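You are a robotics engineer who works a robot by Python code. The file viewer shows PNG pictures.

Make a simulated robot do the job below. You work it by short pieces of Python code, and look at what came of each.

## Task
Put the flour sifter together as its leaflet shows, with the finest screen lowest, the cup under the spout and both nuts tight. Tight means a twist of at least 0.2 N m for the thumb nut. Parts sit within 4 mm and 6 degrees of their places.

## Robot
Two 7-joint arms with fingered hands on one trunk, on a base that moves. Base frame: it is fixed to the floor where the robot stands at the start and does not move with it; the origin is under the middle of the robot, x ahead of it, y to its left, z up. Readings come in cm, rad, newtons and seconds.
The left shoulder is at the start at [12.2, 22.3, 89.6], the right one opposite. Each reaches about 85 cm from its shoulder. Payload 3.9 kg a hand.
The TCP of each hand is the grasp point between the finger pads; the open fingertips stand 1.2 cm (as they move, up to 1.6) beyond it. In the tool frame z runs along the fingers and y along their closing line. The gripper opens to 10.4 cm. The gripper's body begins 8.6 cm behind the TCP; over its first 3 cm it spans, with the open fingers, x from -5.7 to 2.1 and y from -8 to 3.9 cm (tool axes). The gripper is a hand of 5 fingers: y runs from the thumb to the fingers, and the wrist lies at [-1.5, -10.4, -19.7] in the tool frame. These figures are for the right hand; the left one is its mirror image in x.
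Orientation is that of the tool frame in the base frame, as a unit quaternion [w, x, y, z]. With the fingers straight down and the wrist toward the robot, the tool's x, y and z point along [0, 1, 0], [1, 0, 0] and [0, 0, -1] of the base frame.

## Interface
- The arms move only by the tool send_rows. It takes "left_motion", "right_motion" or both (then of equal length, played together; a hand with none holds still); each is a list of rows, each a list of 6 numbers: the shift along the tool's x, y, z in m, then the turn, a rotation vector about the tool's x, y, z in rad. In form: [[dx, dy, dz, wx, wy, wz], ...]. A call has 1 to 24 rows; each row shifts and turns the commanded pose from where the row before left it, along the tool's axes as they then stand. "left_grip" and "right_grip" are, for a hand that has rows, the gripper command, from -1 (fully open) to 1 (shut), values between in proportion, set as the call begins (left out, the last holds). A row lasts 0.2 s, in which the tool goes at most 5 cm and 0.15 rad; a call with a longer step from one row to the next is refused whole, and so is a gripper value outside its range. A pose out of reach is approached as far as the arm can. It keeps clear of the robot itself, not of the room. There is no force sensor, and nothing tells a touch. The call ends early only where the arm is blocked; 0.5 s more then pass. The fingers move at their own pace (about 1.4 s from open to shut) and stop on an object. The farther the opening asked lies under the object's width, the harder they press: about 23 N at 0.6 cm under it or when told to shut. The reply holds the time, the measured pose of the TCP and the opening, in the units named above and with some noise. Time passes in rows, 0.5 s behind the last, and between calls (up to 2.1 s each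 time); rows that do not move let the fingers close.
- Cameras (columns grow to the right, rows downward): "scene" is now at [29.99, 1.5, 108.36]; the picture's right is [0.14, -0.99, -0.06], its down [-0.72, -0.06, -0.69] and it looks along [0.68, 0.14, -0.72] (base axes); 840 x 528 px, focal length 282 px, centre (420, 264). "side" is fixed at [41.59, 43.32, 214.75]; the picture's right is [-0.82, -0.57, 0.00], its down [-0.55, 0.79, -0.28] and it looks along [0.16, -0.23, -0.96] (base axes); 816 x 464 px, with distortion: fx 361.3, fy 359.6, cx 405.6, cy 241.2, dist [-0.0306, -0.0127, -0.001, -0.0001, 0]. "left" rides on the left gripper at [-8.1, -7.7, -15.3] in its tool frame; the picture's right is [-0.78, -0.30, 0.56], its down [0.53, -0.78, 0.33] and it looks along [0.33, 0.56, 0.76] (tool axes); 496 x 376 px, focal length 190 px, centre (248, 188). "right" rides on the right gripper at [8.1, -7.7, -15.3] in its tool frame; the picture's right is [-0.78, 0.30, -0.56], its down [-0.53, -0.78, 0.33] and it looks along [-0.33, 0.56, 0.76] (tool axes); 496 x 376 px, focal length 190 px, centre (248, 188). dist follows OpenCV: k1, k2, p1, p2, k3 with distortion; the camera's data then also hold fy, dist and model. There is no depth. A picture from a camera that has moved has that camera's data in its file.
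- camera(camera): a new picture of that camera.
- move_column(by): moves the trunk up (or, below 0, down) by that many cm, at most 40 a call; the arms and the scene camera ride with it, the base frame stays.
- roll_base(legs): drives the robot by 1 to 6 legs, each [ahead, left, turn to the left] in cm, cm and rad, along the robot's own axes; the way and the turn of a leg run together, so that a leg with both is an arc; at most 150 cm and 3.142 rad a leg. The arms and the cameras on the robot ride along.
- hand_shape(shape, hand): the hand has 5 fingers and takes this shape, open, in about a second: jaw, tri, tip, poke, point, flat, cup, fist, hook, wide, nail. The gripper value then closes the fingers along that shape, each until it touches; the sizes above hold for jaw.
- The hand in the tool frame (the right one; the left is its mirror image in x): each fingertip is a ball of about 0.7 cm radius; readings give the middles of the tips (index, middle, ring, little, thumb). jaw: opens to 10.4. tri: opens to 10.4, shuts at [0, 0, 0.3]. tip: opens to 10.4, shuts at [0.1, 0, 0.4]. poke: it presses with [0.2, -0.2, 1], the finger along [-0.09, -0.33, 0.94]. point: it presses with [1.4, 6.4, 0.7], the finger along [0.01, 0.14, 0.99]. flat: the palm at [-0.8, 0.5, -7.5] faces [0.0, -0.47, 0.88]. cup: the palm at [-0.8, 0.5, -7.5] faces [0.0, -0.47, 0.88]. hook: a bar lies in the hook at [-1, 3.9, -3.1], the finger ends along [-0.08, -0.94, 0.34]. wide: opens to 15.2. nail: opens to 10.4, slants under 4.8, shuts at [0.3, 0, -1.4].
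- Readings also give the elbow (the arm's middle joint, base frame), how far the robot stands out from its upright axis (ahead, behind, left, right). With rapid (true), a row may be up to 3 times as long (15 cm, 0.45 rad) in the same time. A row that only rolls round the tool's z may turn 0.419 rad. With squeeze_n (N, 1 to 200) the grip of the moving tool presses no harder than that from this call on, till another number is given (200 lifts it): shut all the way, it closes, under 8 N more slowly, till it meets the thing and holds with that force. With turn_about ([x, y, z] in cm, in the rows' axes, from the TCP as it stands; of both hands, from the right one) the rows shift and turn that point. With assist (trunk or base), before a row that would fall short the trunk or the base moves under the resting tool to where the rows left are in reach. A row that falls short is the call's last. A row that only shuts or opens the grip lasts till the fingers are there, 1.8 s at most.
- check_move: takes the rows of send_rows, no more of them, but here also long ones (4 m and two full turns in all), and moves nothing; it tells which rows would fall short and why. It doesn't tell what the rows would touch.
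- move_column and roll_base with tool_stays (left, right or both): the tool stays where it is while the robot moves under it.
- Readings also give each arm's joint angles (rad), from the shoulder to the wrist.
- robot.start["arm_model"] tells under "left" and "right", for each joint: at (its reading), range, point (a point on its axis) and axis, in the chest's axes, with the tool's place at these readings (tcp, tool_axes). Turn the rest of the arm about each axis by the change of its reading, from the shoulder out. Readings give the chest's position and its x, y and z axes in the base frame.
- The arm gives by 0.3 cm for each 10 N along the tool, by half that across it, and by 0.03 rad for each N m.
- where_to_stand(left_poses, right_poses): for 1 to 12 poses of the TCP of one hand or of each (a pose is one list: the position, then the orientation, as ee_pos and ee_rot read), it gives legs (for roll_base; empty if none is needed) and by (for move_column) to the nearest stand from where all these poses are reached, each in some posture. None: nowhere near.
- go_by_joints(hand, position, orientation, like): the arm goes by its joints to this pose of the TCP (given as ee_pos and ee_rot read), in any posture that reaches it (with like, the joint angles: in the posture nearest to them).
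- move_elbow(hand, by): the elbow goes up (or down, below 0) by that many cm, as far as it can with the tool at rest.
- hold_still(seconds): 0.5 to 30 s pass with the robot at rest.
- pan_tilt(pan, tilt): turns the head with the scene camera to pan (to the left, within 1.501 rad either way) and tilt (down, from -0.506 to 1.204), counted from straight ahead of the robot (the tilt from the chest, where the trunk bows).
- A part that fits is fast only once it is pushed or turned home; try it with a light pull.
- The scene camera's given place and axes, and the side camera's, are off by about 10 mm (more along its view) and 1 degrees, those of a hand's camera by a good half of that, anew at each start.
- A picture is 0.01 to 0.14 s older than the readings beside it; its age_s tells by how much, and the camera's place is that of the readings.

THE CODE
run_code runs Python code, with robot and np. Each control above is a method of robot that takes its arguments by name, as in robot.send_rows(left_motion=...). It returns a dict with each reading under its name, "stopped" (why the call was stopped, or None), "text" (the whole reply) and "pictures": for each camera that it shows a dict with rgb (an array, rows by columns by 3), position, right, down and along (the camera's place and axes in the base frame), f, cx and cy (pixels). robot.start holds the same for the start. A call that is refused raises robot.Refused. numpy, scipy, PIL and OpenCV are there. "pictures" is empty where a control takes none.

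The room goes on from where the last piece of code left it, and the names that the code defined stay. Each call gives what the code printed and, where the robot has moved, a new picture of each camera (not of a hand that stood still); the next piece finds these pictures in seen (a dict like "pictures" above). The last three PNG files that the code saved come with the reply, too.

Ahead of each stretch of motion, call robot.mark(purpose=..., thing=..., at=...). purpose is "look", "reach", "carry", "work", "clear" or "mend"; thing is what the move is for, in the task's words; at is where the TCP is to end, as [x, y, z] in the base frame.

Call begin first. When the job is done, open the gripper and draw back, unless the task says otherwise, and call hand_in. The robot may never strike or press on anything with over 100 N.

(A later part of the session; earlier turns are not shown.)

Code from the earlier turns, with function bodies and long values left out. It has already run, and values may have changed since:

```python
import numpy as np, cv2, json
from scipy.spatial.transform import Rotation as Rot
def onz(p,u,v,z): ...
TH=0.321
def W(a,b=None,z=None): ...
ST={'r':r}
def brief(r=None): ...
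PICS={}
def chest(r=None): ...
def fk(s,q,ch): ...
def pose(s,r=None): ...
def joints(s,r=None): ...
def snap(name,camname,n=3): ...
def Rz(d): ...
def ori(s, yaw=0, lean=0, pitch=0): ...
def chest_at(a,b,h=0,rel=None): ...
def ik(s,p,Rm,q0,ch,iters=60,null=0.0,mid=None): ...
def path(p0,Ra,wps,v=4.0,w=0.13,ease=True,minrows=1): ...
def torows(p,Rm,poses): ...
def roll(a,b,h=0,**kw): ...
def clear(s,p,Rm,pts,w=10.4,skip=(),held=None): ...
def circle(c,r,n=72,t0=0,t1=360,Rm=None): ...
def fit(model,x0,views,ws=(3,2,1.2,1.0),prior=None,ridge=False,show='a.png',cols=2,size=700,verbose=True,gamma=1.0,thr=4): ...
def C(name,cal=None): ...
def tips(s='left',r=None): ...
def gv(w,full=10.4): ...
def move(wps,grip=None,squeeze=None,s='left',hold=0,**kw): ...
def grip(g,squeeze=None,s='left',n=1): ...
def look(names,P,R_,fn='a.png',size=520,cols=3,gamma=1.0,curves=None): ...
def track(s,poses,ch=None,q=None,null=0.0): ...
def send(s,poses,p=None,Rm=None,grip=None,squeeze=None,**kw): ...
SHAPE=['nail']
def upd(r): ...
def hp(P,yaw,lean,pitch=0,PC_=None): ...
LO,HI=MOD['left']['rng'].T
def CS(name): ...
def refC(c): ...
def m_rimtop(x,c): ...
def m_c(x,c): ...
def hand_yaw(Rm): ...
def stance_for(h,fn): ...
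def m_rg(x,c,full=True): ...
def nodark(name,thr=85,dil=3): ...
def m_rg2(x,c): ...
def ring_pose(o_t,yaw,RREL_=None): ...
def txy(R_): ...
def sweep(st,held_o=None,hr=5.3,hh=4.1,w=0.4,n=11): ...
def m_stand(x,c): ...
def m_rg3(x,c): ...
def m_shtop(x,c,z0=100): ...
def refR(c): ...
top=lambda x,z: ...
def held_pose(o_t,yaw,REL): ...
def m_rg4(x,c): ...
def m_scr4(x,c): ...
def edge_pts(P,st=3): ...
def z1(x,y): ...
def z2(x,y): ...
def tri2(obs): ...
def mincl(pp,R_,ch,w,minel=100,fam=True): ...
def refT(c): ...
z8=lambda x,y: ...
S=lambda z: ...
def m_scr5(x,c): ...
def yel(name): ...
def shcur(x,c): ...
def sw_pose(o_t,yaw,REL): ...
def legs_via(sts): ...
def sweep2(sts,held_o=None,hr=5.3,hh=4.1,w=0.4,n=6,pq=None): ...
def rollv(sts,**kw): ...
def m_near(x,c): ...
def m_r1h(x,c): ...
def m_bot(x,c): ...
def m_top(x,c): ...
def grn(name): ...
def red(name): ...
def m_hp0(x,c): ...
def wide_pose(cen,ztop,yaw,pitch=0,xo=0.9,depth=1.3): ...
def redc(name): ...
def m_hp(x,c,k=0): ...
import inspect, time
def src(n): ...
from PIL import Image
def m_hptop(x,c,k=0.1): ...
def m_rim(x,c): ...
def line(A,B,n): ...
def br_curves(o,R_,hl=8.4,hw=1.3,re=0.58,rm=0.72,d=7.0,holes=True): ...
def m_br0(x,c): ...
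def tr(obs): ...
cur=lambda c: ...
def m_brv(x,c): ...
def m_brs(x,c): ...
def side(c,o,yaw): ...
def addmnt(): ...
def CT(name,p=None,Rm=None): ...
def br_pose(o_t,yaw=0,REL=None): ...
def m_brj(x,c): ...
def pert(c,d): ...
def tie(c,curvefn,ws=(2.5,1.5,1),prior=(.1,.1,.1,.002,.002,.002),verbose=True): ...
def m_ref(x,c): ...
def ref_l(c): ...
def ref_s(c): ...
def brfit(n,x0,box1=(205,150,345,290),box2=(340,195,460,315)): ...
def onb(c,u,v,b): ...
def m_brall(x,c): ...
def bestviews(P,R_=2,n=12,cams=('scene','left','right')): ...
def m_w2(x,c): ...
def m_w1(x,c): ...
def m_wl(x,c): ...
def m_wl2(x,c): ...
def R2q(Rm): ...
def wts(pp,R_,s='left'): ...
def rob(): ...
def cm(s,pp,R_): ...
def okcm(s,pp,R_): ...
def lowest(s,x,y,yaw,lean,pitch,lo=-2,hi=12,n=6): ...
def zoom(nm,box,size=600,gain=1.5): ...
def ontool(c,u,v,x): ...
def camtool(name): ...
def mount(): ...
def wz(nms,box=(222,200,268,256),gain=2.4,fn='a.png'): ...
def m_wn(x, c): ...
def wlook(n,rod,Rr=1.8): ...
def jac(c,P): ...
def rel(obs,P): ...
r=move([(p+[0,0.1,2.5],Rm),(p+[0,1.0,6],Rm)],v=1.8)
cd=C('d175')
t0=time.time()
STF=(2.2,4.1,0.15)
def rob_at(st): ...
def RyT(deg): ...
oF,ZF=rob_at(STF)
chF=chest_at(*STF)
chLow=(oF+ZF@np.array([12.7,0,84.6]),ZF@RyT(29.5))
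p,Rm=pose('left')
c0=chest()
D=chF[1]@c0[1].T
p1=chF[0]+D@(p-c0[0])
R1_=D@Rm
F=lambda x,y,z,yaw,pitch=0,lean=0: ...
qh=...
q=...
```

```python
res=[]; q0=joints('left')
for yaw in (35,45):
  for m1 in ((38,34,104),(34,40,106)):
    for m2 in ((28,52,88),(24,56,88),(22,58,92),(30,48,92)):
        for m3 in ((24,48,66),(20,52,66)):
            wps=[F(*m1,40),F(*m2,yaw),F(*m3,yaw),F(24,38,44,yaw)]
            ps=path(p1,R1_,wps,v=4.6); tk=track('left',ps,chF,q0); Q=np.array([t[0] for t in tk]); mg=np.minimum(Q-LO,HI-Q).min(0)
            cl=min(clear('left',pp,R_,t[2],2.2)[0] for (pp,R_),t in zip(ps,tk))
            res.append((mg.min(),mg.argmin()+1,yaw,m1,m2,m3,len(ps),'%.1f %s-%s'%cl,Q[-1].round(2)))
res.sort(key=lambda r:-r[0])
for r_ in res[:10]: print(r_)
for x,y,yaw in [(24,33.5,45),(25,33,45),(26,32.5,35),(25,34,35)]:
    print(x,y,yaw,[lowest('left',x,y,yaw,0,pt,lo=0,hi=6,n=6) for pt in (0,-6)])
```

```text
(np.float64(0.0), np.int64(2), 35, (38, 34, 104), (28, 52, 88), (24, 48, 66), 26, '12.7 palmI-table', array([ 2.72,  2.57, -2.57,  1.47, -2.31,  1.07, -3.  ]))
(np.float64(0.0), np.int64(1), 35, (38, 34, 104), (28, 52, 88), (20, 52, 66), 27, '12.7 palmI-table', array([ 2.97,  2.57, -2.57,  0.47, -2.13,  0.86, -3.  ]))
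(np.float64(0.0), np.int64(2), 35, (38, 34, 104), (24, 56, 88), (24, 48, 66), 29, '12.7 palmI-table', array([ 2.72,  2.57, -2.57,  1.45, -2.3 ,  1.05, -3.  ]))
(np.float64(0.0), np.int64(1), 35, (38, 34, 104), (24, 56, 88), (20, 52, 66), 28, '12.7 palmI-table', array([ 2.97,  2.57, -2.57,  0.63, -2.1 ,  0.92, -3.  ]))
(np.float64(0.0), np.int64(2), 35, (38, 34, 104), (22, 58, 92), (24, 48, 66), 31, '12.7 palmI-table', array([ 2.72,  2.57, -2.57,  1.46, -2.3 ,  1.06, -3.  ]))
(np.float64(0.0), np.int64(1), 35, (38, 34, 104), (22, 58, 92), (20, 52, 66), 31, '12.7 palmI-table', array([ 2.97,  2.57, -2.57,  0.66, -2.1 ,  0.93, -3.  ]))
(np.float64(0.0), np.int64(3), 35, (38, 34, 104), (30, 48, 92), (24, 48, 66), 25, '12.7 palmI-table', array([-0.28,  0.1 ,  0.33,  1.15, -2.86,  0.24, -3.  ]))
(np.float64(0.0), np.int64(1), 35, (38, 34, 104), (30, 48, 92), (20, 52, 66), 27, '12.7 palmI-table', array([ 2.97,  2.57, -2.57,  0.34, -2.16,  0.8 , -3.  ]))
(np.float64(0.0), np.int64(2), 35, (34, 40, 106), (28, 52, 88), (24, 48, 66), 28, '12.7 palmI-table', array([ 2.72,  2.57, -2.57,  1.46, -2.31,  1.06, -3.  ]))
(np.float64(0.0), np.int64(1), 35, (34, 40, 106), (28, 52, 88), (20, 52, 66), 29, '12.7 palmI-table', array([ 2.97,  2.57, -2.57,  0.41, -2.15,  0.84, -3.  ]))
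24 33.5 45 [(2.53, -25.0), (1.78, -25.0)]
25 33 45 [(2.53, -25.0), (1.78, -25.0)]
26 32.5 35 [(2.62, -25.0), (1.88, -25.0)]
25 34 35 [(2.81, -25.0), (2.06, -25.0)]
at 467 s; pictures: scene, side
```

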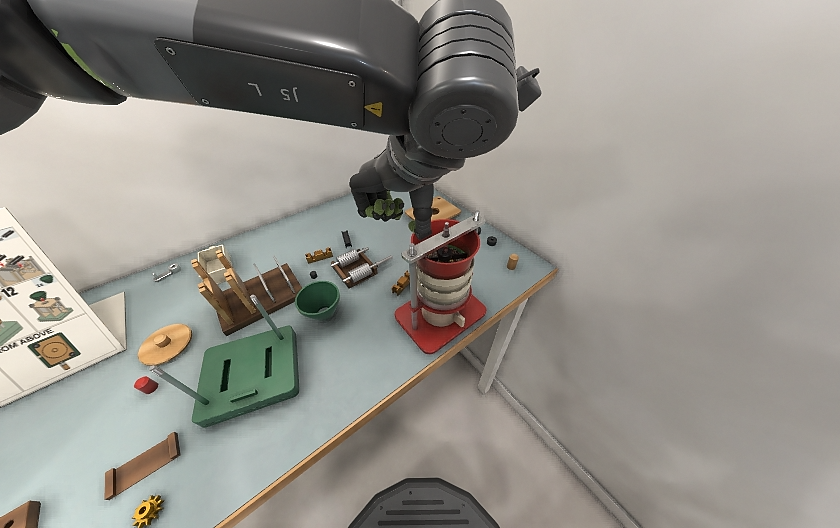

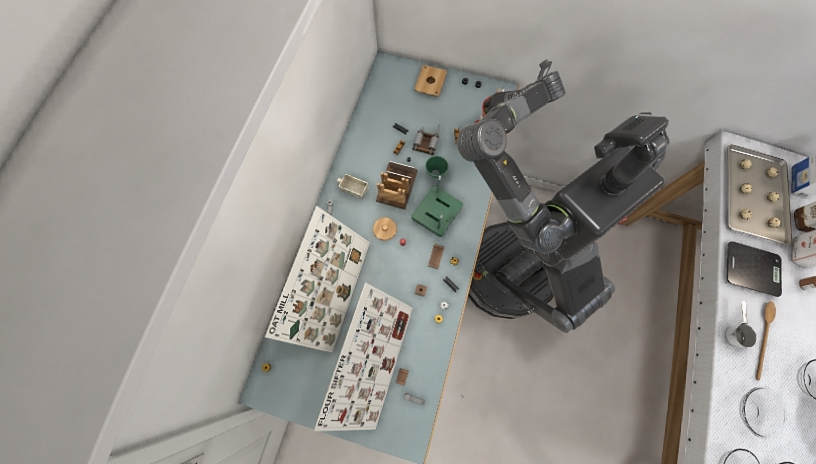

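```python
rng=np.random.default_rng(0)
def evalp(v):
    wps=[F(v[0],v[1],v[2],v[3]),F(v[4],v[5],v[6],v[7]),F(v[8],v[9],v[10],v[11]),F(25,37,44,45)]
    ps=path(p1,R1_,wps,v=4.6); tk=track('left',ps,chF,q0); Q=np.array([t[0] for t in tk]); mg=np.minimum(Q-LO,HI-Q).min(0)
    cl=min(clear('left',pp,R_,t[2],2.2)[0] for (pp,R_),t in list(zip(ps,tk))[::2])
    return min(mg.min(),0.3)-0.03*max(0,7-cl[0])-0.004*len(ps),mg,cl,Q[-1],len(ps)
v=np.array([42,30,104,55,30,46,87,62,25,42,64,52.]); best=evalp(v); t0=time.time()
while time.time()-t0<40:
    v2=v+rng.normal(size=12)*np.array([3,3,3,6]*3)*(rng.random(12)<0.4); b2=evalp(v2)
    if b2[0]>best[0]: v,best=v2,b2
print(v.round(0),best)
wpsF=[F(*v[:4]),F(*v[4:8]),F(*v[8:]),F(25,37,44,45)]
ps=path(p1,R1_,wpsF,v=4.6); tk=track('left',ps,chF,q0)
for (pp,R_),(q_,e,pts) in list(zip(ps,tk))[::2]+[(ps[-1],tk[-1])]:
    print(pp.round(0),q_.round(2),'ERR%.3f'%e if e>2e-3 else '','el',pts[3].round(0),'%.1f %s-%s'%clear('left',pp,R_,pts,2.2)[0])
q=tk[-1][0]
for t in np.linspace(0,1,6)[1:]:
    ch=(oF+ZF@np.array([-1.5+14.2*t**2,0,115.5-30.9*t]),ZF@RyT(3+26.5*t**2)); pp,R_=F(25,37,44-27.1*t,45); q,e,pts=ik('left',pp,R_,q,ch); print(q.round(2),round(e,3),(ZF.T@(pts[3]-oF)).round(0))
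for z in (10,5,2,1,0,-0.7):
    pp,R_=F(24.5,33.5,z,45); q,e,pts=ik('left',pp,R_,q,chLow); print(z,q.round(2),round(e,3),(ZF.T@(pts[3]-oF)).round(0))
```

```text
[ 37.  22. 102.  47.  30.  36.  88.  62.  25.  42.  67.  49.] (np.float64(-0.084), array([0.72 , 0.665, 0.   , 0.   , 0.   , 0.259, 2.077]), (np.float64(10.98328394710314), 'cam', 'table'), array([ 0.82 ,  0.451, -2.566,  1.158, -2.862,  0.958, -0.176]), 21)
[ 43.  15. 109.] [ 2.24  0.26 -1.78  1.88 -1.55  1.75 -0.93]  el [ 26.  37. 134.] 22.2 index-leafA
[ 40.  23. 107.] [ 2.25  0.51 -1.85  2.12 -1.6   1.74 -0.89]  el [ 23.  44. 132.] 23.8 index-leafA
[ 36.  30. 103.] [ 2.23  0.74 -1.96  2.31 -1.7   1.73 -0.88]  el [ 19.  50. 129.] 21.7 index-crankO
[33. 37. 98.] [ 2.2   0.97 -2.1   2.45 -1.88  1.74 -0.84]  el [ 14.  55. 125.] 16.6 index-crankO
[28. 42. 92.] [ 2.19  1.17 -2.38  2.51 -2.14  1.69 -0.8 ] ERR0.009 el [  9.  58. 122.] 14.5 index-crankO
[25. 45. 85.] [ 2.05  1.33 -2.57  2.5  -2.48  1.6  -0.79]  el [  5.  59. 118.] 12.4 palmI-table
[22. 48. 77.] [ 1.7   1.41 -2.57  2.37 -2.85  1.39 -0.79]  el [  3.  59. 114.] 11.4 palmI-table
[21. 49. 68.] [ 1.49  1.18 -2.57  2.12 -2.86  1.22 -0.65] ERR0.112 el [ 10.  58. 112.] 11.0 cam-table
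[21. 48. 59.] [ 1.24  0.87 -2.57  1.83 -2.86  1.16 -0.41] ERR0.143 el [ 17.  54. 106.] 11.1 cam-table
[21. 47. 50.] [ 1.    0.62 -2.57  1.48 -2.86  1.06 -0.25] ERR0.130 el [19. 48. 98.] 11.2 cam-table
[21. 44. 44.] [ 0.82  0.45 -2.57  1.16 -2.86  0.96 -0.18] ERR0.097 el [19. 43. 93.] 11.0 cam-table
[21. 44. 44.] [ 0.82  0.45 -2.57  1.16 -2.86  0.96 -0.18] ERR0.097 el [19. 43. 93.] 11.0 cam-table
[ 0.86  0.47 -2.57  1.22 -2.86  0.99 -0.18] 0.107 [23. 36. 87.]
[ 0.93  0.49 -2.57  1.3  -2.86  1.05 -0.17] 0.127 [25. 37. 81.]
[ 1.02  0.51 -2.57  1.39 -2.86  1.13 -0.16] 0.157 [27. 37. 75.]
[ 1.12  0.52 -2.57  1.48 -2.86  1.24 -0.13] 0.197 [30. 38. 68.]
[ 1.23  0.52 -2.57  1.56 -2.86  1.37 -0.08] 0.243 [34. 38. 60.]
10 [ 1.05  0.35 -2.57  1.21 -2.86  1.24 -0.02] 0.177 [31. 33. 55.]
5 [ 0.89  0.25 -2.57  0.83 -2.86  1.03 -0.03] 0.146 [26. 29. 52.]
2 [ 0.52  0.08 -2.57  0.03 -2.86  0.64  0.11] 0.177 [15. 24. 50.]
1 [ 0.55  0.06 -2.57  0.03 -2.86  0.62 -0.04] 0.072 [15. 23. 50.]
0 [ 0.52  0.07 -2.57  0.03 -2.86  0.64  0.16] 0.211 [14. 24. 50.]
-0.7 [ 0.52  0.08 -2.57  0.03 -2.86  0.63  0.18] 0.232 [15. 24. 50.]
at 467 s; pictures: none, as the robot has not moved
```

```python
for x,y,yaw in [(17,38,90),(18,37,90),(19,36.5,90),(16,38,100),(18,37,100)]:
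    print(x,y,yaw,[lowest('left',x,y,yaw,0,pt,lo=0,hi=6,n=6) for pt in (0,-6)])
def evalp(v):
    wps=[F(v[0],v[1],v[2],v[3]),F(v[4],v[5],v[6],v[7]),F(v[8],v[9],v[10],v[11]),F(18,41,44,92)]
    ps=path(p1,R1_,wps,v=4.6); tk=track('left',ps,chF,q0); Q=np.array([t[0] for t in tk]); mg=np.minimum(Q-LO,HI-Q).min(0)
    cl=min(clear('left',pp,R_,t[2],2.2)[0] for (pp,R_),t in list(zip(ps,tk))[::2])
    return min(mg.min(),0.3)-0.03*max(0,7-cl[0])-0.004*len(ps)-5*max(t[1] for t in tk),mg,cl,Q[-1],len(ps)
v=np.array([42,30,104,62,30,50,88,85,22,48,66,92.]); best=evalp(v); t0=time.time()
while time.time()-t0<40:
    v2=v+rng.normal(size=12)*np.array([3,3,3,6]*3)*(rng.random(12)<0.4); b2=evalp(v2)
    if b2[0]>best[0]: v,best=v2,b2
print(v.round(0),best)
wpsF=[F(*v[:4]),F(*v[4:8]),F(*v[8:]),F(18,41,44,92)]
ps=path(p1,R1_,wpsF,v=4.6); tk=track('left',ps,chF,q0)
for (pp,R_),(q_,e,pts) in list(zip(ps,tk))[::2]+[(ps[-1],tk[-1])]:
    print(pp.round(0),q_.round(2),'ERR%.3f'%e if e>2e-3 else '','el',pts[3].round(0),'%.1f %s-%s'%clear('left',pp,R_,pts,2.2)[0])
q=tk[-1][0]
for t in np.linspace(0,1,6)[1:]:
    ch=(oF+ZF@np.array([-1.5+14.2*t**2,0,115.5-30.9*t]),ZF@RyT(3+26.5*t**2)); pp,R_=F(18,41,44-27.1*t,92); q,e,pts=ik('left',pp,R_,q,ch); print(q.round(2),round(e,3),(ZF.T@(pts[3]-oF)).round(0))
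for z in (10,5,2,1,0,-0.7):
    pp,R_=F(18,37.3,z,92); q,e,pts=ik('left',pp,R_,q,chLow); print(z,q.round(2),round(e,3),(ZF.T@(pts[3]-oF)).round(0))
```

```text
17 38 90 [(2.62, -25.0), (1.78, -25.0)]
18 37 90 [(2.53, -25.0), (1.78, -25.0)]
19 36.5 90 [(2.53, -25.0), (1.78, -25.0)]
16 38 100 [(2.62, -25.0), (1.88, -25.0)]
18 37 100 [(2.62, -25.0), (1.78, -25.0)]
[ 40.  23. 105.  67.  28.  44.  83. 103.  23.  49.  68.  75.] (np.float64(-0.09266383676106058), array([0.712, 0.657, 0.   , 0.229, 0.06 , 0.147, 2.087]), (np.float64(8.247190489812926), 'cam', 'table'), array([ 0.723,  0.589, -2.355,  1.195, -2.54 ,  1.   ,  0.129]), 23)
[ 43.  15. 110.] [ 2.25  0.26 -1.79  1.85 -1.53  1.76 -0.92]  el [ 26.  37. 134.] 22.1 index-leafA
[ 42.  24. 108.] [ 2.26  0.47 -1.87  1.99 -1.53  1.81 -0.83]  el [ 23.  43. 133.] 23.3 index-leafA
[ 39.  32. 106.] [ 2.25  0.66 -1.96  2.08 -1.56  1.85 -0.74]  el [ 20.  48. 131.] 22.8 index-crankO
[ 36.  38. 102.] [ 2.23  0.84 -2.07  2.18 -1.64  1.86 -0.65]  el [ 17.  53. 128.] 18.3 index-crankO
[32. 44. 96.] [ 2.18  1.05 -2.21  2.27 -1.79  1.85 -0.55]  el [ 12.  56. 124.] 15.1 thumb-crankO
[27. 49. 89.] [ 2.08  1.23 -2.35  2.28 -1.98  1.79 -0.47]  el [  8.  58. 120.] 15.1 thumb-crankO
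[23. 52. 82.] [ 1.94  1.32 -2.46  2.21 -2.13  1.66 -0.38]  el [  6.  59. 117.] 12.7 cam-table
[20. 55. 74.] [ 1.74  1.39 -2.57  2.16 -2.52  1.42 -0.49]  el [  3.  59. 115.] 8.2 cam-table
[18. 56. 66.] [ 1.42  1.28 -2.57  1.99 -2.8   1.19 -0.36]  el [  6.  59. 112.] 8.6 cam-table
[16. 54. 58.] [ 1.14  1.03 -2.51  1.75 -2.76  1.12 -0.06]  el [ 12.  56. 106.] 9.5 cam-table
[14. 51. 50.] [ 0.89  0.78 -2.42  1.47 -2.65  1.06  0.1 ]  el [15. 51. 98.] 10.0 cam-table
[14. 47. 44.] [ 0.72  0.59 -2.35  1.2  -2.54  1.    0.13]  el [15. 46. 93.] 10.1 cam-table
[14. 47. 44.] [ 0.72  0.59 -2.35  1.2  -2.54  1.    0.13]  el [15. 46. 93.] 10.1 cam-table
[ 0.76  0.62 -2.36  1.26 -2.56  1.03  0.15] 0.0 [19. 40. 87.]
[ 0.81  0.66 -2.36  1.34 -2.61  1.07  0.19] 0.0 [20. 41. 81.]
[ 0.88  0.7  -2.36  1.43 -2.68  1.12  0.25] 0.0 [22. 42. 75.]
[ 0.96  0.75 -2.35  1.52 -2.77  1.18  0.32] 0.0 [24. 44. 68.]
[ 1.05  0.79 -2.36  1.6  -2.86  1.25  0.41] 0.0 [27. 45. 61.]
10 [ 0.92  0.57 -2.3   1.26 -2.77  1.15  0.39] 0.0 [26. 39. 56.]
5 [ 0.81  0.43 -2.28  0.92 -2.71  0.98  0.33] 0.0 [24. 35. 53.]
2 [ 0.72  0.31 -2.25  0.63 -2.65  0.85  0.25] 0.0 [21. 31. 51.]
1 [ 0.67  0.25 -2.24  0.48 -2.62  0.78  0.2 ] 0.0 [20. 29. 51.]
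0 [ 0.56  0.11 -2.19  0.1  -2.51  0.62  0.03] 0.001 [16. 24. 50.]
-0.7 [ 0.57  0.1  -2.55  0.12 -2.2   0.6   0.09] 0.027 [16. 25. 50.]
at 467 s; pictures: scene, side
```

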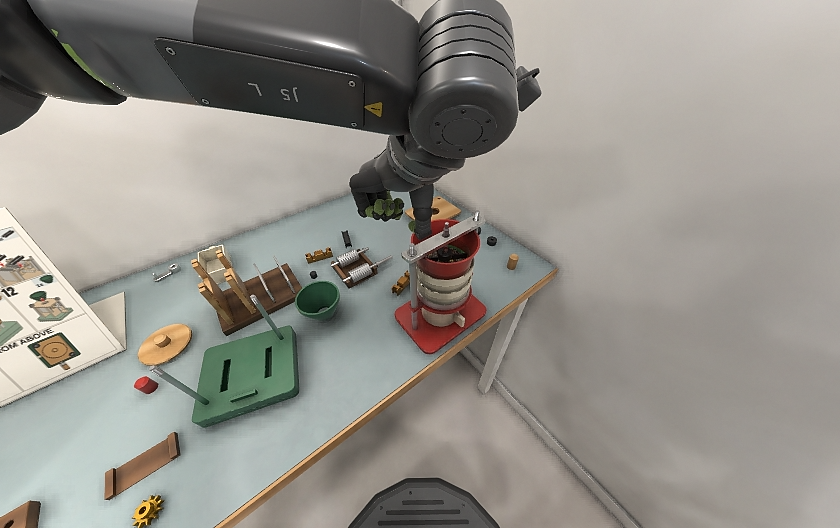

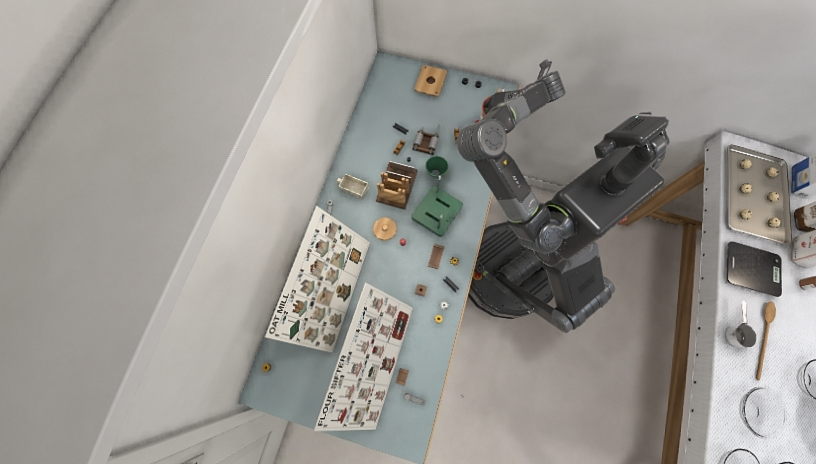

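```python
STF=(3.3,3.6,0.15); oF,ZF=rob_at(STF); chF=chest_at(*STF); chLow=(oF+ZF@np.array([12.7,0,84.6]),ZF@RyT(29.5))
p,Rm=pose('left'); c0=chest(); D=chF[1]@c0[1].T; p1=chF[0]+D@(p-c0[0]); R1_=D@Rm
VF=[(40,24,105,63),(29,45,85,90),(22,48,66,94),(19,41,44,92)]
ps=path(p1,R1_,[F(*v_) for v_ in VF],v=4.6); tk=track('left',ps,chF,q0); Q=np.array([t[0] for t in tk]); print(len(ps),np.minimum(Q-LO,HI-Q).min(0),max(t[1] for t in tk),min(clear('left',pp,R_,t[2],2.2)[0] for (pp,R_),t in zip(ps,tk)))
print(robot.check_move(left_motion=torows(p1,R1_,ps)[:24])['text'][:600])
```

```text
23 [0.706 0.66  0.    0.195 0.297 0.165 2.081] 0.00018552568225140747 (np.float64(5.808396536248859), 'cam', 'table')
every row is in reach
left fingertips at the last pose, as now bent (base frame): [[50.6, 9.5, 45.6], [49.0, 7.6, 49.0], [47.2, 7.8, 49.8], [46.1, 8.1, 50.5], [49.6, 5.9, 45.8]]
at 467 s; pictures: scene, side
```

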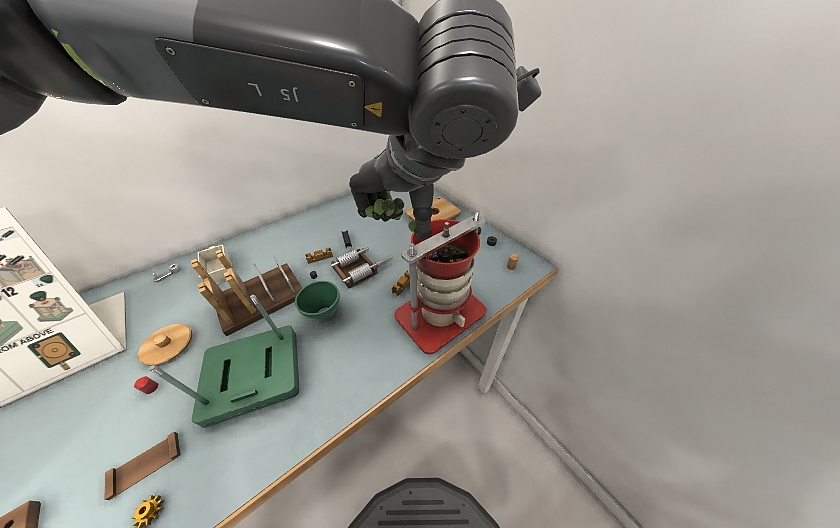

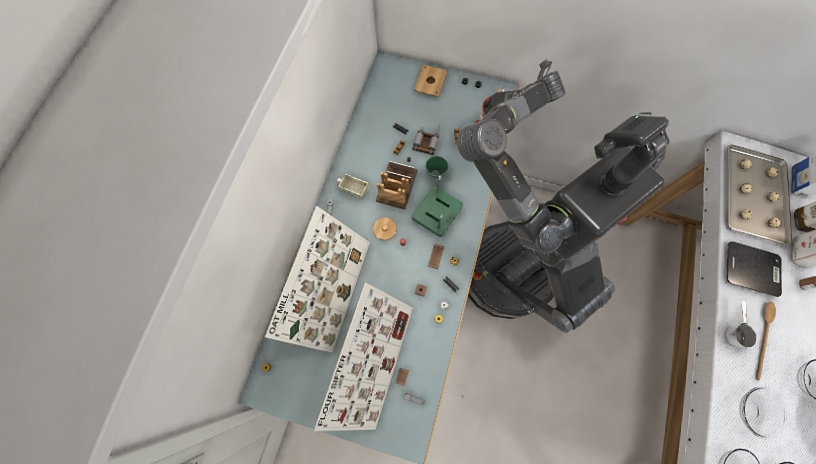

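```python
robot.mark(purpose='mend',thing='washer (fallen on the floor)',at=W(16.6,42.7,-0.5).tolist())
r=roll(*STF); brief(r)
oF,ZF=rob()
VF=[(40,24,105,63),(27,46,85,90),(20,48,66,94),(19,41,44,92)]
p,Rm=pose('left'); ps=path(p,Rm,[F(*v_) for v_ in VF],v=4.6); tk=track('left',ps)
cl=min(clear('left',pp,R_,t[2],2.2)[0] for (pp,R_),t in zip(ps,tk)); print(len(ps),max(t[1] for t in tk),cl); t_=robot.check_move(left_motion=torows(p,Rm,ps)[:24])['text']; print(t_[:100])
if cl[0]>4 and t_.startswith('every'):
    r=send('left',ps,p,Rm); brief(r)
snap('l176','left',4); snap('d176','side',3)
```

```text
t 470.1 robot a,b [2.989 3.917] h 0.476 trunk [-27.1, 12.1] out [47.6, 38.4, 32.4, 40.3] head [-0.002, 0.749]
  left T [ 44.626  12.54  109.96 ] w 2.12 nail q [2.248, 0.195, -1.766, 1.817, -1.538, 1.754, -0.941] elbowT [ 27.96   34.964 134.37 ]
  right T [  3.76 -25.71  34.57] w 10.37 jaw q [-0.234, 0.367, -0.623, 0.742, 0.435, -0.476, 0.555] elbowT [  3.298 -29.287  84.97 ]
24 0.00018477689609253676 (np.float64(8.35336700539024), 'cam', 'table')
every row is in reach
left fingertips at the last pose, as now bent (base frame): [[-0.9, 51.3, 45.3
t 475.9 robot a,b [2.989 3.917] h 0.476 trunk [-27.1, 12.1] out [26.3, 38.4, 48.6, 40.2] head [-0.002, 0.749]
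  left T [15.567 47.421 44.2  ] w 2.12 nail q [0.635, 0.656, -2.122, 1.19, -2.625, 1.054, -0.005] elbowT [12.952 47.068 92.56 ]
  right T [  3.751 -25.675  34.59 ] w 10.37 jaw q [-0.229, 0.365, -0.628, 0.73, 0.44, -0.473, 0.552] elbowT [  3.352 -29.378  85.32 ]
at 476 s; pictures: scene, right, left, side
```

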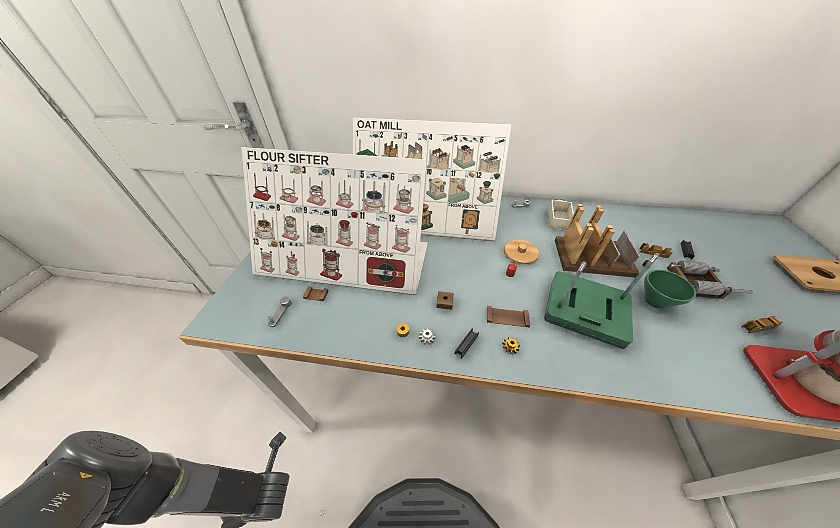

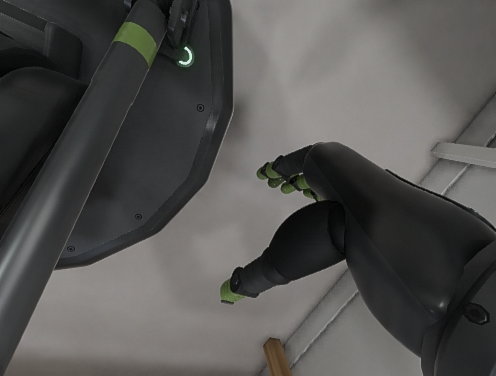

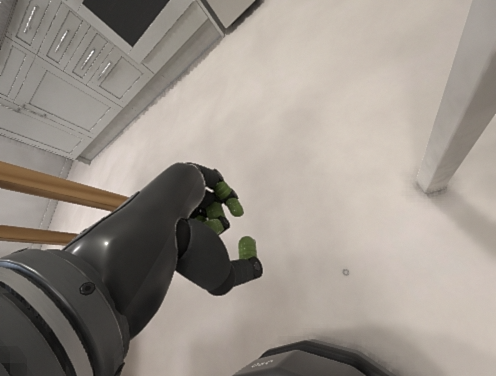

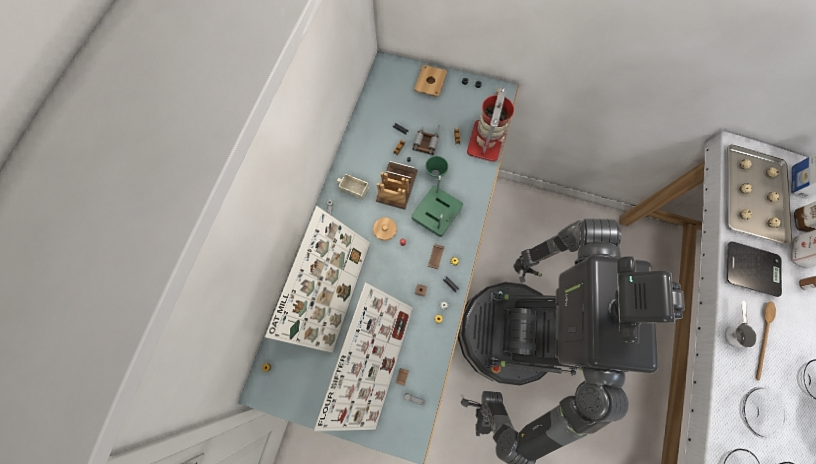

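```python
c=CT('l176'); print(onz(c,346,272.3,0.16))
r=upd(robot.move_column(by=-27.1,tool_stays='right')); print(r['text'])
brief(r); oF,ZF=rob(); ch=chest(); print(ZF.T@(ch[0]-oF),np.degrees(np.arcsin(-ch[1][2,0])), ZF.T@(fk('left',joints('left'),ch)[2][1]-oF), fk('left',joints('left'),ch)[0]-pose('left')[0])
snap('l177','left',4); snap('d177','side',3); snap('s177','scene',3)
```

```text
[16.442 42.943  0.16 ]
time: 480.6
left_ee_pos: [-0.14, 49.68, 17.11]
left_ee_rot: [0.001, -0.253, 0.967, -0.002]
left_width: 2.12
left_shape: nail
left_fingertips: [[-0.22, 1.78, -1.29], [0.77, -0.48, -4.69], [2.51, -0.74, -5.49], [3.71, -0.84, -6.27], [-0.25, -1.89, -1.47]]
left_joint angles: [1.058, 0.826, -2.267, 1.6, -2.862, 1.25, 0.321]
left_elbow: [3.68, 56.78, 61.93]
right_ee_pos: [11.68, -23.17, 34.61]
right_ee_rot: [-0.217, 0.588, 0.71, -0.322]
right_width: 10.37
right_shape: jaw
right_fingertips: [[0.66, 5.83, 0.27], [-1.12, 5.83, 0.42], [-2.87, 5.83, -0.01], [-4.26, 5.78, -1.91], [-0.01, -5.88, 0.1]]
right_joint angles: [-1.023, 0.78, -0.106, 2.246, -0.002, -0.824, 1.054]
right_elbow: [14.73, -39.19, 80.72]
trunk travel left (down, up): [0.0, 39.1]
robot x, y, heading: [1.6, 4.66, 0.476]
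stands out: [35.4, 46.7, 53.3, 53.1]
chest position: [12.04, 10.16, 84.73]
chest axes: [[0.7664, 0.3945, -0.5069], [-0.4577, 0.8891, -0.0001], [0.4507, 0.2321, 0.862]]
head pan, tilt: [-0.002, 0.749]
t 480.6 robot a,b [2.989 3.917] h 0.476 trunk [0.0, 39.1] out [35.4, 46.7, 53.3, 53.1] head [-0.002, 0.749]
  left T [15.542 47.187 17.11 ] w 2.12 nail q [1.058, 0.826, -2.267, 1.6, -2.862, 1.25, 0.321] elbowT [21.407 52.719 61.93 ]
  right T [  3.773 -25.672  34.61 ] w 10.37 jaw q [-1.023, 0.78, -0.106, 2.246, -0.002, -0.824, 1.054] elbowT [  1.613 -41.836  80.72 ]
[11.8    0.105 84.73 ] 30.45937636997985 [15.058 22.503 82.792] [ 0.015  0.169 -0.066]
at 481 s; pictures: scene, left, side
```

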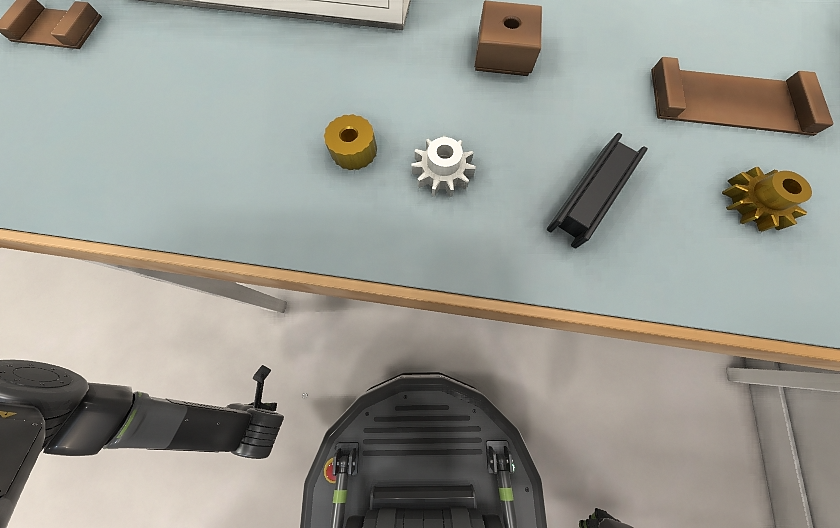

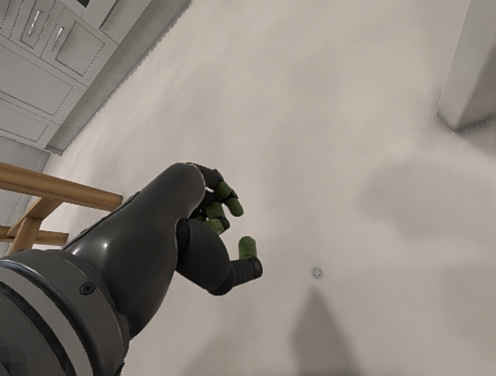

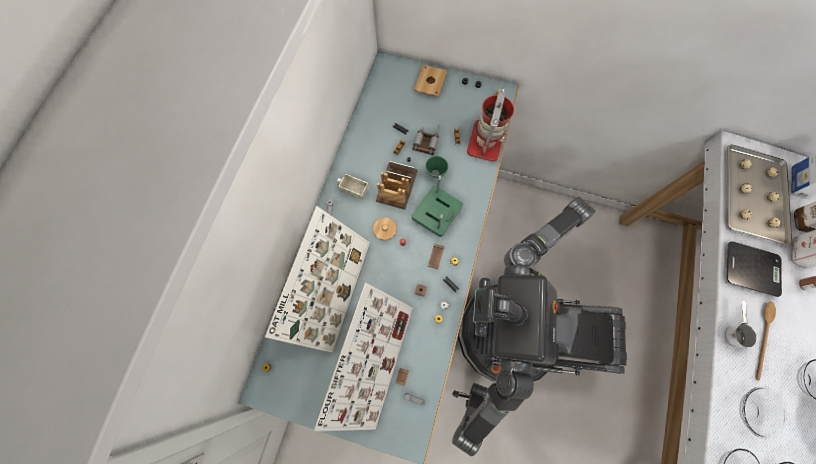

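```python
c=CT('l177'); X0=onz(c,317.3,272.8,0.16)
def m_wf(x,c): return [circle(x[:3],0.82,30),circle(x[:3],0.42,16)]
xf=fit(m_wf,X0,[c],ws=(2,1.2),prior=[1,1,0.001],thr=1.5); FW=xf.copy(); print(ZF.T@(FW-oF))
PCN=np.array([-0.27,-0.1,-1.42])
def FP(z,yaw,pitch,lean=0,d=(0,0)): return hp([FW[0]+d[0],FW[1]+d[1],z],yaw+np.degrees(ST['r']['robot x, y, heading'][2]-TH),lean,pitch,PCN)
p,Rm=pose('left')
for yaw,lean in ((90,0),(90,-3),(80,0)):
  for pitch in (0,-4,-6,-8,-10):
    lo,hi=-1,3
    for i in range(7):
        m=(lo+hi)/2; ps=path(p,Rm,[FP(6,yaw,pitch,lean),FP(m,yaw,pitch,lean)],v=2.5); t_=robot.check_move(left_motion=torows(p,Rm,ps))['text']
        if t_.startswith('every'): hi=m
        else: lo=m; tl=t_
    print(yaw,lean,pitch,round(hi,2),tl[:150].replace('\n',' '))
```

```text
fit [16.434 42.712  0.16 ] +- [0.015 0.014 0.001] res ['0.24/46']
[19.274 36.254  0.16 ]
90 0 0 1.12 left hand would fall short: row 9 (row 9: the arm is stretched; short by 0.3 cm and 0.0 rad; no clear posture reaches the last pose from here; with as
90 0 -4 0.66 left hand would fall short: row 9 (row 9: the arm is stretched; short by 0.3 cm and 0.0 rad; no clear posture reaches the last pose from here; with as
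90 0 -6 0.44 left hand would fall short: row 9 (row 9: the arm is stretched; short by 0.3 cm and 0.0 rad; another posture of the arm reaches the last pose; with as
90 0 -8 0.22 left hand would fall short: row 9 (row 9: the arm is stretched; short by 0.3 cm and 0.0 rad; another posture of the arm reaches the last pose; with as
90 0 -10 -0.09 left hand would fall short: row 9 (row 9: the arm is stretched; short by 0.3 cm and 0.0 rad; no clear posture reaches the last pose from here; with as
90 -3 0 1.09 left hand would fall short: row 9 (row 9: the arm is stretched; short by 0.4 cm and 0.0 rad; no clear posture reaches the last pose from here; with as
90 -3 -4 0.5 left hand would fall short: row 9 (row 9: the arm is stretched; short by 0.3 cm and 0.0 rad; no clear posture reaches the last pose from here; with as
90 -3 -6 0.25 left hand would fall short: row 9 (row 9: the arm is stretched; short by 0.3 cm and 0.0 rad; no clear posture reaches the last pose from here; with as
90 -3 -8 0.06 left hand would fall short: row 9 (row 9: the arm is stretched; short by 0.3 cm and 0.0 rad; no clear posture reaches the last pose from here; with as
90 -3 -10 -0.12 left hand would fall short: row 9 (row 9: the arm is stretched; short by 0.3 cm and 0.0 rad; no clear posture reaches the last pose from here; with as
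80 0 0 1.09 left hand would fall short: row 9 (row 9: the arm is stretched; short by 0.3 cm and 0.0 rad; no clear posture reaches the last pose from here; with as
80 0 -4 0.53 left hand would fall short: row 9 (row 9: the arm is stretched; short by 0.4 cm and 0.0 rad; no clear posture reaches the last pose from here; with as
80 0 -6 0.41 left hand would fall short: row 9 (row 9: the arm is stretched; short by 0.3 cm and 0.0 rad; another posture of the arm reaches the last pose; with as
80 0 -8 0.09 left hand would fall short: row 9 (row 9: the arm is stretched; short by 0.3 cm and 0.0 rad; no clear posture reaches the last pose from here; with as
80 0 -10 -0.09 left hand would fall short: row 9 (row 9: the arm is stretched; short by 0.5 cm and 0.0 rad; no clear posture reaches the last pose from here; with as
at 481 s; pictures: scene, side, a.png
```

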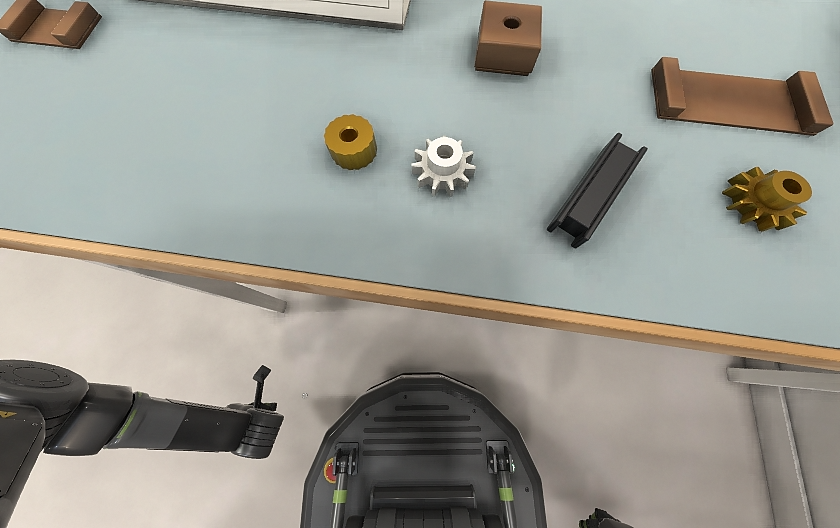

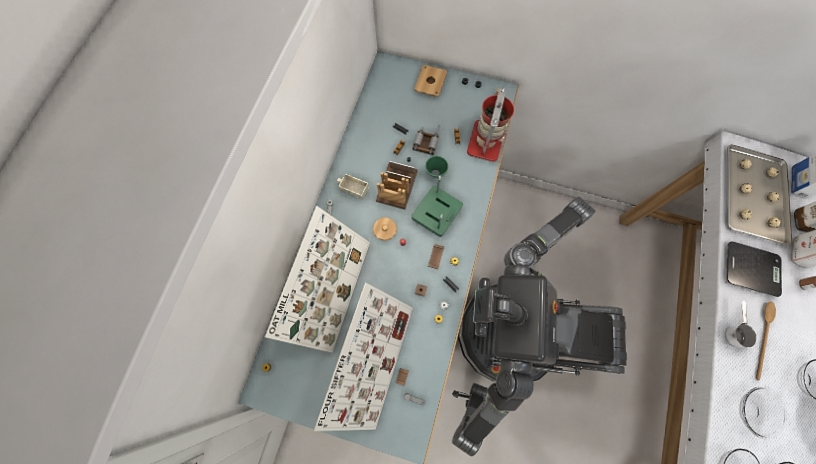

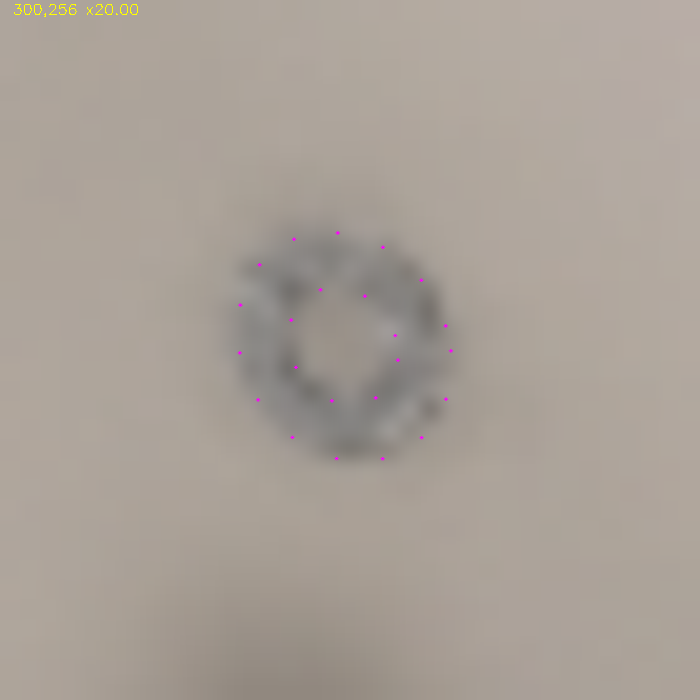

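```python
p,Rm=pose('left')
r=move([FP(7,90,-7),FP(1.8,90,-9)],v=2.5,grip=gv(1.7)); brief(r); print(r['left_fingertips']); print(r['trunk travel left (down, up)'])
def flook(n,x0=None,R_=3.0):
    snap('l%d'%n,'left',8); c=CT('l%d'%n); p,Rm=pose('left'); tp=tips()[[0,4]]; c['tool']=(p,Rm)
    x0=np.r_[FW[:2],0.1,0,0] if x0 is None else x0
    xw=fit(m_wn,x0,[c],ws=(4,3,2,1.2,1),prior=[.5,.5,.001,.1,.1],show=None,thr=1.5)
    print('tips',tp.round(2).tolist(),'mid',tp.mean(0).round(2),'washer-mid (robot axes)',(ZF.T@(xw[:3]-tp.mean(0))).round(2))
    look([c],(xw[:3]+tp.mean(0))/2,R_,size=900,cols=1,curves=lambda c:[k[::2] for k in m_wn(xw,c)]+[tp]); return xw
xw=flook(178)
```

```text
t 483.4 robot a,b [2.989 3.917] h 0.476 trunk [0.0, 39.1] out [35.5, 46.7, 42.5, 53.2] head [-0.002, 0.749]
  left T [16.105 42.478  0.27 ] w 1.77 nail q [0.726, 0.339, -2.173, 0.579, -2.758, 0.649, 0.211] elbowT [17.968 38.128 51.2  ]
  right T [  3.805 -25.703  34.58 ] w 10.37 jaw q [-1.03, 0.782, -0.101, 2.253, -0.005, -0.822, 1.058] elbowT [  2.08  -41.759  80.5  ]
[[-0.34, 1.6, -1.38], [0.92, -0.38, -4.69], [2.44, -0.71, -5.53], [3.65, -0.81, -6.19], [-0.28, -1.58, -1.51]]
[0.0, 39.1]
fit [16.496 42.731  0.1   -0.     0.015] +- [0.008 0.011 0.001 0.1   0.1  ] res ['0.12/44']
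tips [[16.16, 44.3, 1.39], [16.58, 41.21, 2.01]] mid [16.37 42.76  1.7 ] washer-mid (robot axes) [ 0.12 -0.04 -1.6 ]
at 483 s; pictures: scene, left, side, a.png
```

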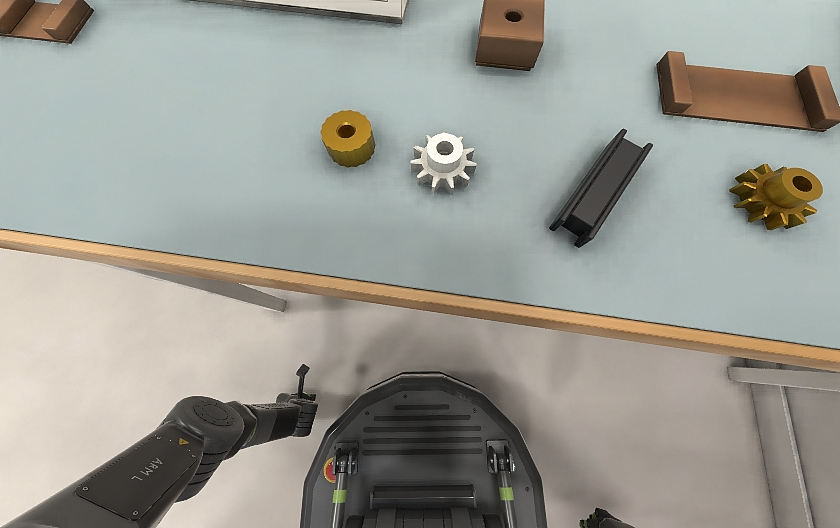

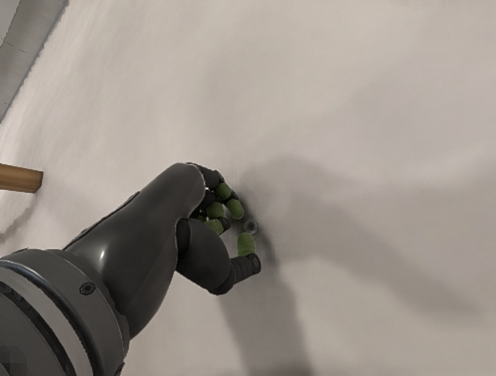

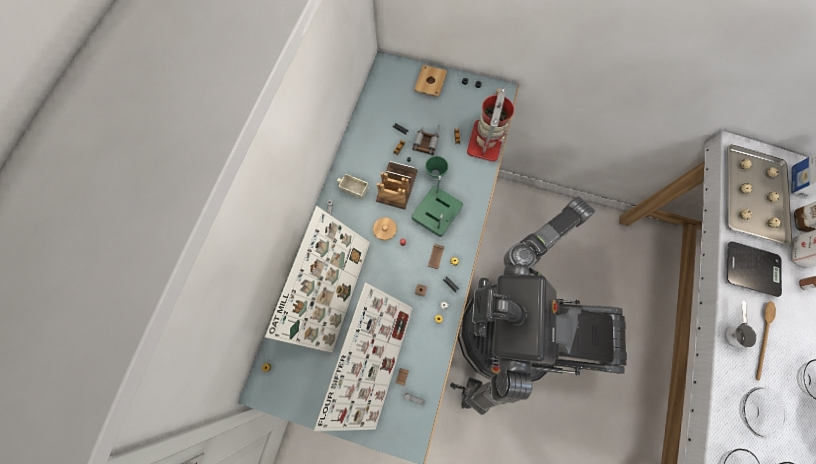

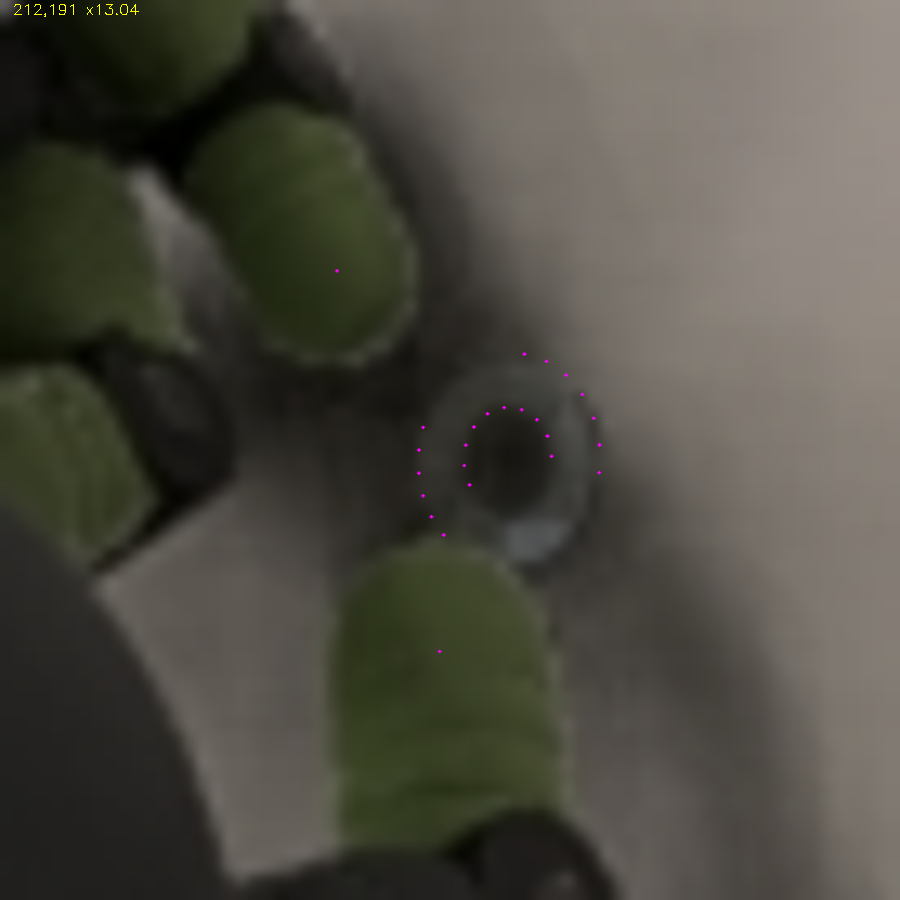

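```python
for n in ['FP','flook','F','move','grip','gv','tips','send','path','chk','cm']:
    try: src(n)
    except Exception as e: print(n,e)
print(FW)
brief()
```

```text
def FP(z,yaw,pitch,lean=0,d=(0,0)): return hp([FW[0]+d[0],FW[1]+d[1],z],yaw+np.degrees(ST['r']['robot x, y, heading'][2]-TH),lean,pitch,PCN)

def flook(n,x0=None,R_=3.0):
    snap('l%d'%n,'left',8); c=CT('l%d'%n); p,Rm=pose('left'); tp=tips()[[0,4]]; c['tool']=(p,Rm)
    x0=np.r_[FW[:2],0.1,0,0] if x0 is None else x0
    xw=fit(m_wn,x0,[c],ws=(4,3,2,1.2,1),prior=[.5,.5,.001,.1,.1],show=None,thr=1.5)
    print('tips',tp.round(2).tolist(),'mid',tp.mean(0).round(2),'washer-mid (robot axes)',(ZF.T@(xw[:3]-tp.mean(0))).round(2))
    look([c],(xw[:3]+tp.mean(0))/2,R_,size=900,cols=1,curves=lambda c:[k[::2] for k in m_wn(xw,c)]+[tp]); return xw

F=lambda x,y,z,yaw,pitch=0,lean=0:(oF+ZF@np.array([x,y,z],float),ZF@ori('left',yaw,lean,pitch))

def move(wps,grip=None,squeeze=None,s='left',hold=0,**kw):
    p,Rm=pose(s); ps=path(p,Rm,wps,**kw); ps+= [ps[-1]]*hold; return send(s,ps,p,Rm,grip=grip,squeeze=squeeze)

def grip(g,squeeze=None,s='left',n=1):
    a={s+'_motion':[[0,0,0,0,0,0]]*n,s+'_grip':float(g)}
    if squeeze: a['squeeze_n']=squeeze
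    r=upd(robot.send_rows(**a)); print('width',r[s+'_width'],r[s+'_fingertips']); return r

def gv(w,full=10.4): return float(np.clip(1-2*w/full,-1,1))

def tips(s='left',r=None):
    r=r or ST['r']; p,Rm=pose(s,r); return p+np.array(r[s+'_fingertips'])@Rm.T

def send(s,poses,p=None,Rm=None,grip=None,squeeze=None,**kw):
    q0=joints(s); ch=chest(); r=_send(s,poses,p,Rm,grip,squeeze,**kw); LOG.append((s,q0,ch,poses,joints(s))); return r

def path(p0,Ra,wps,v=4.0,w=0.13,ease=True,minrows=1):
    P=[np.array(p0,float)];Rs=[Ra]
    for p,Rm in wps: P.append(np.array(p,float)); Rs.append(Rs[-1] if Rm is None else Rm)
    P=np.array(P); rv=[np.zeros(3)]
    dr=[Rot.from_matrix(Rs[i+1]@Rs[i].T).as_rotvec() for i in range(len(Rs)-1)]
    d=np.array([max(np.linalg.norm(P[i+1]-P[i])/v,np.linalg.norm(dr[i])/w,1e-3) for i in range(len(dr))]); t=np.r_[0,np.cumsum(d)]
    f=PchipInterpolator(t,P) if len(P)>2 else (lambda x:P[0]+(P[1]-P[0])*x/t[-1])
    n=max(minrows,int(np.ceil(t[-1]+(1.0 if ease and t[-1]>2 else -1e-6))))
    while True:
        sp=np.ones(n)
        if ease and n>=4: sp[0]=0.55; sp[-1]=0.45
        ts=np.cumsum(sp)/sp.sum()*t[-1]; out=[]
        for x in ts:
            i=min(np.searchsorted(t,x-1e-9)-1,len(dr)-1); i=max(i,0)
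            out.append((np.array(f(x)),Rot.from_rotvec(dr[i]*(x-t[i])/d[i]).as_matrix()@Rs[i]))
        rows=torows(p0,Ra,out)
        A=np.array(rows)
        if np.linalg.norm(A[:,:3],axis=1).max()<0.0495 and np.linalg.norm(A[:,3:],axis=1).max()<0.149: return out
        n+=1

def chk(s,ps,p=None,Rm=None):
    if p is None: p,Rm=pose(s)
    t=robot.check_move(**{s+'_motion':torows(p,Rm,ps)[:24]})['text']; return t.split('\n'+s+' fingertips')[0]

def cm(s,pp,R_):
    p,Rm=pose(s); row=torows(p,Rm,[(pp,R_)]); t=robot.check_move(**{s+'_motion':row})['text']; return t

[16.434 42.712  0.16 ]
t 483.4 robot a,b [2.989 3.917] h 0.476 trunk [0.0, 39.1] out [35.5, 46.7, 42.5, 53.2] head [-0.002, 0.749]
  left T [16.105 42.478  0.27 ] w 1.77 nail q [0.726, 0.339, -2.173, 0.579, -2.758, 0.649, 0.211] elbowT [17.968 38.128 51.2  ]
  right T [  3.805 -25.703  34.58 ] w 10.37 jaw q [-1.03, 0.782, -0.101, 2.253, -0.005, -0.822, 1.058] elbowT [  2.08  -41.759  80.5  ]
at 483 s; pictures: none, as the robot has not moved
```

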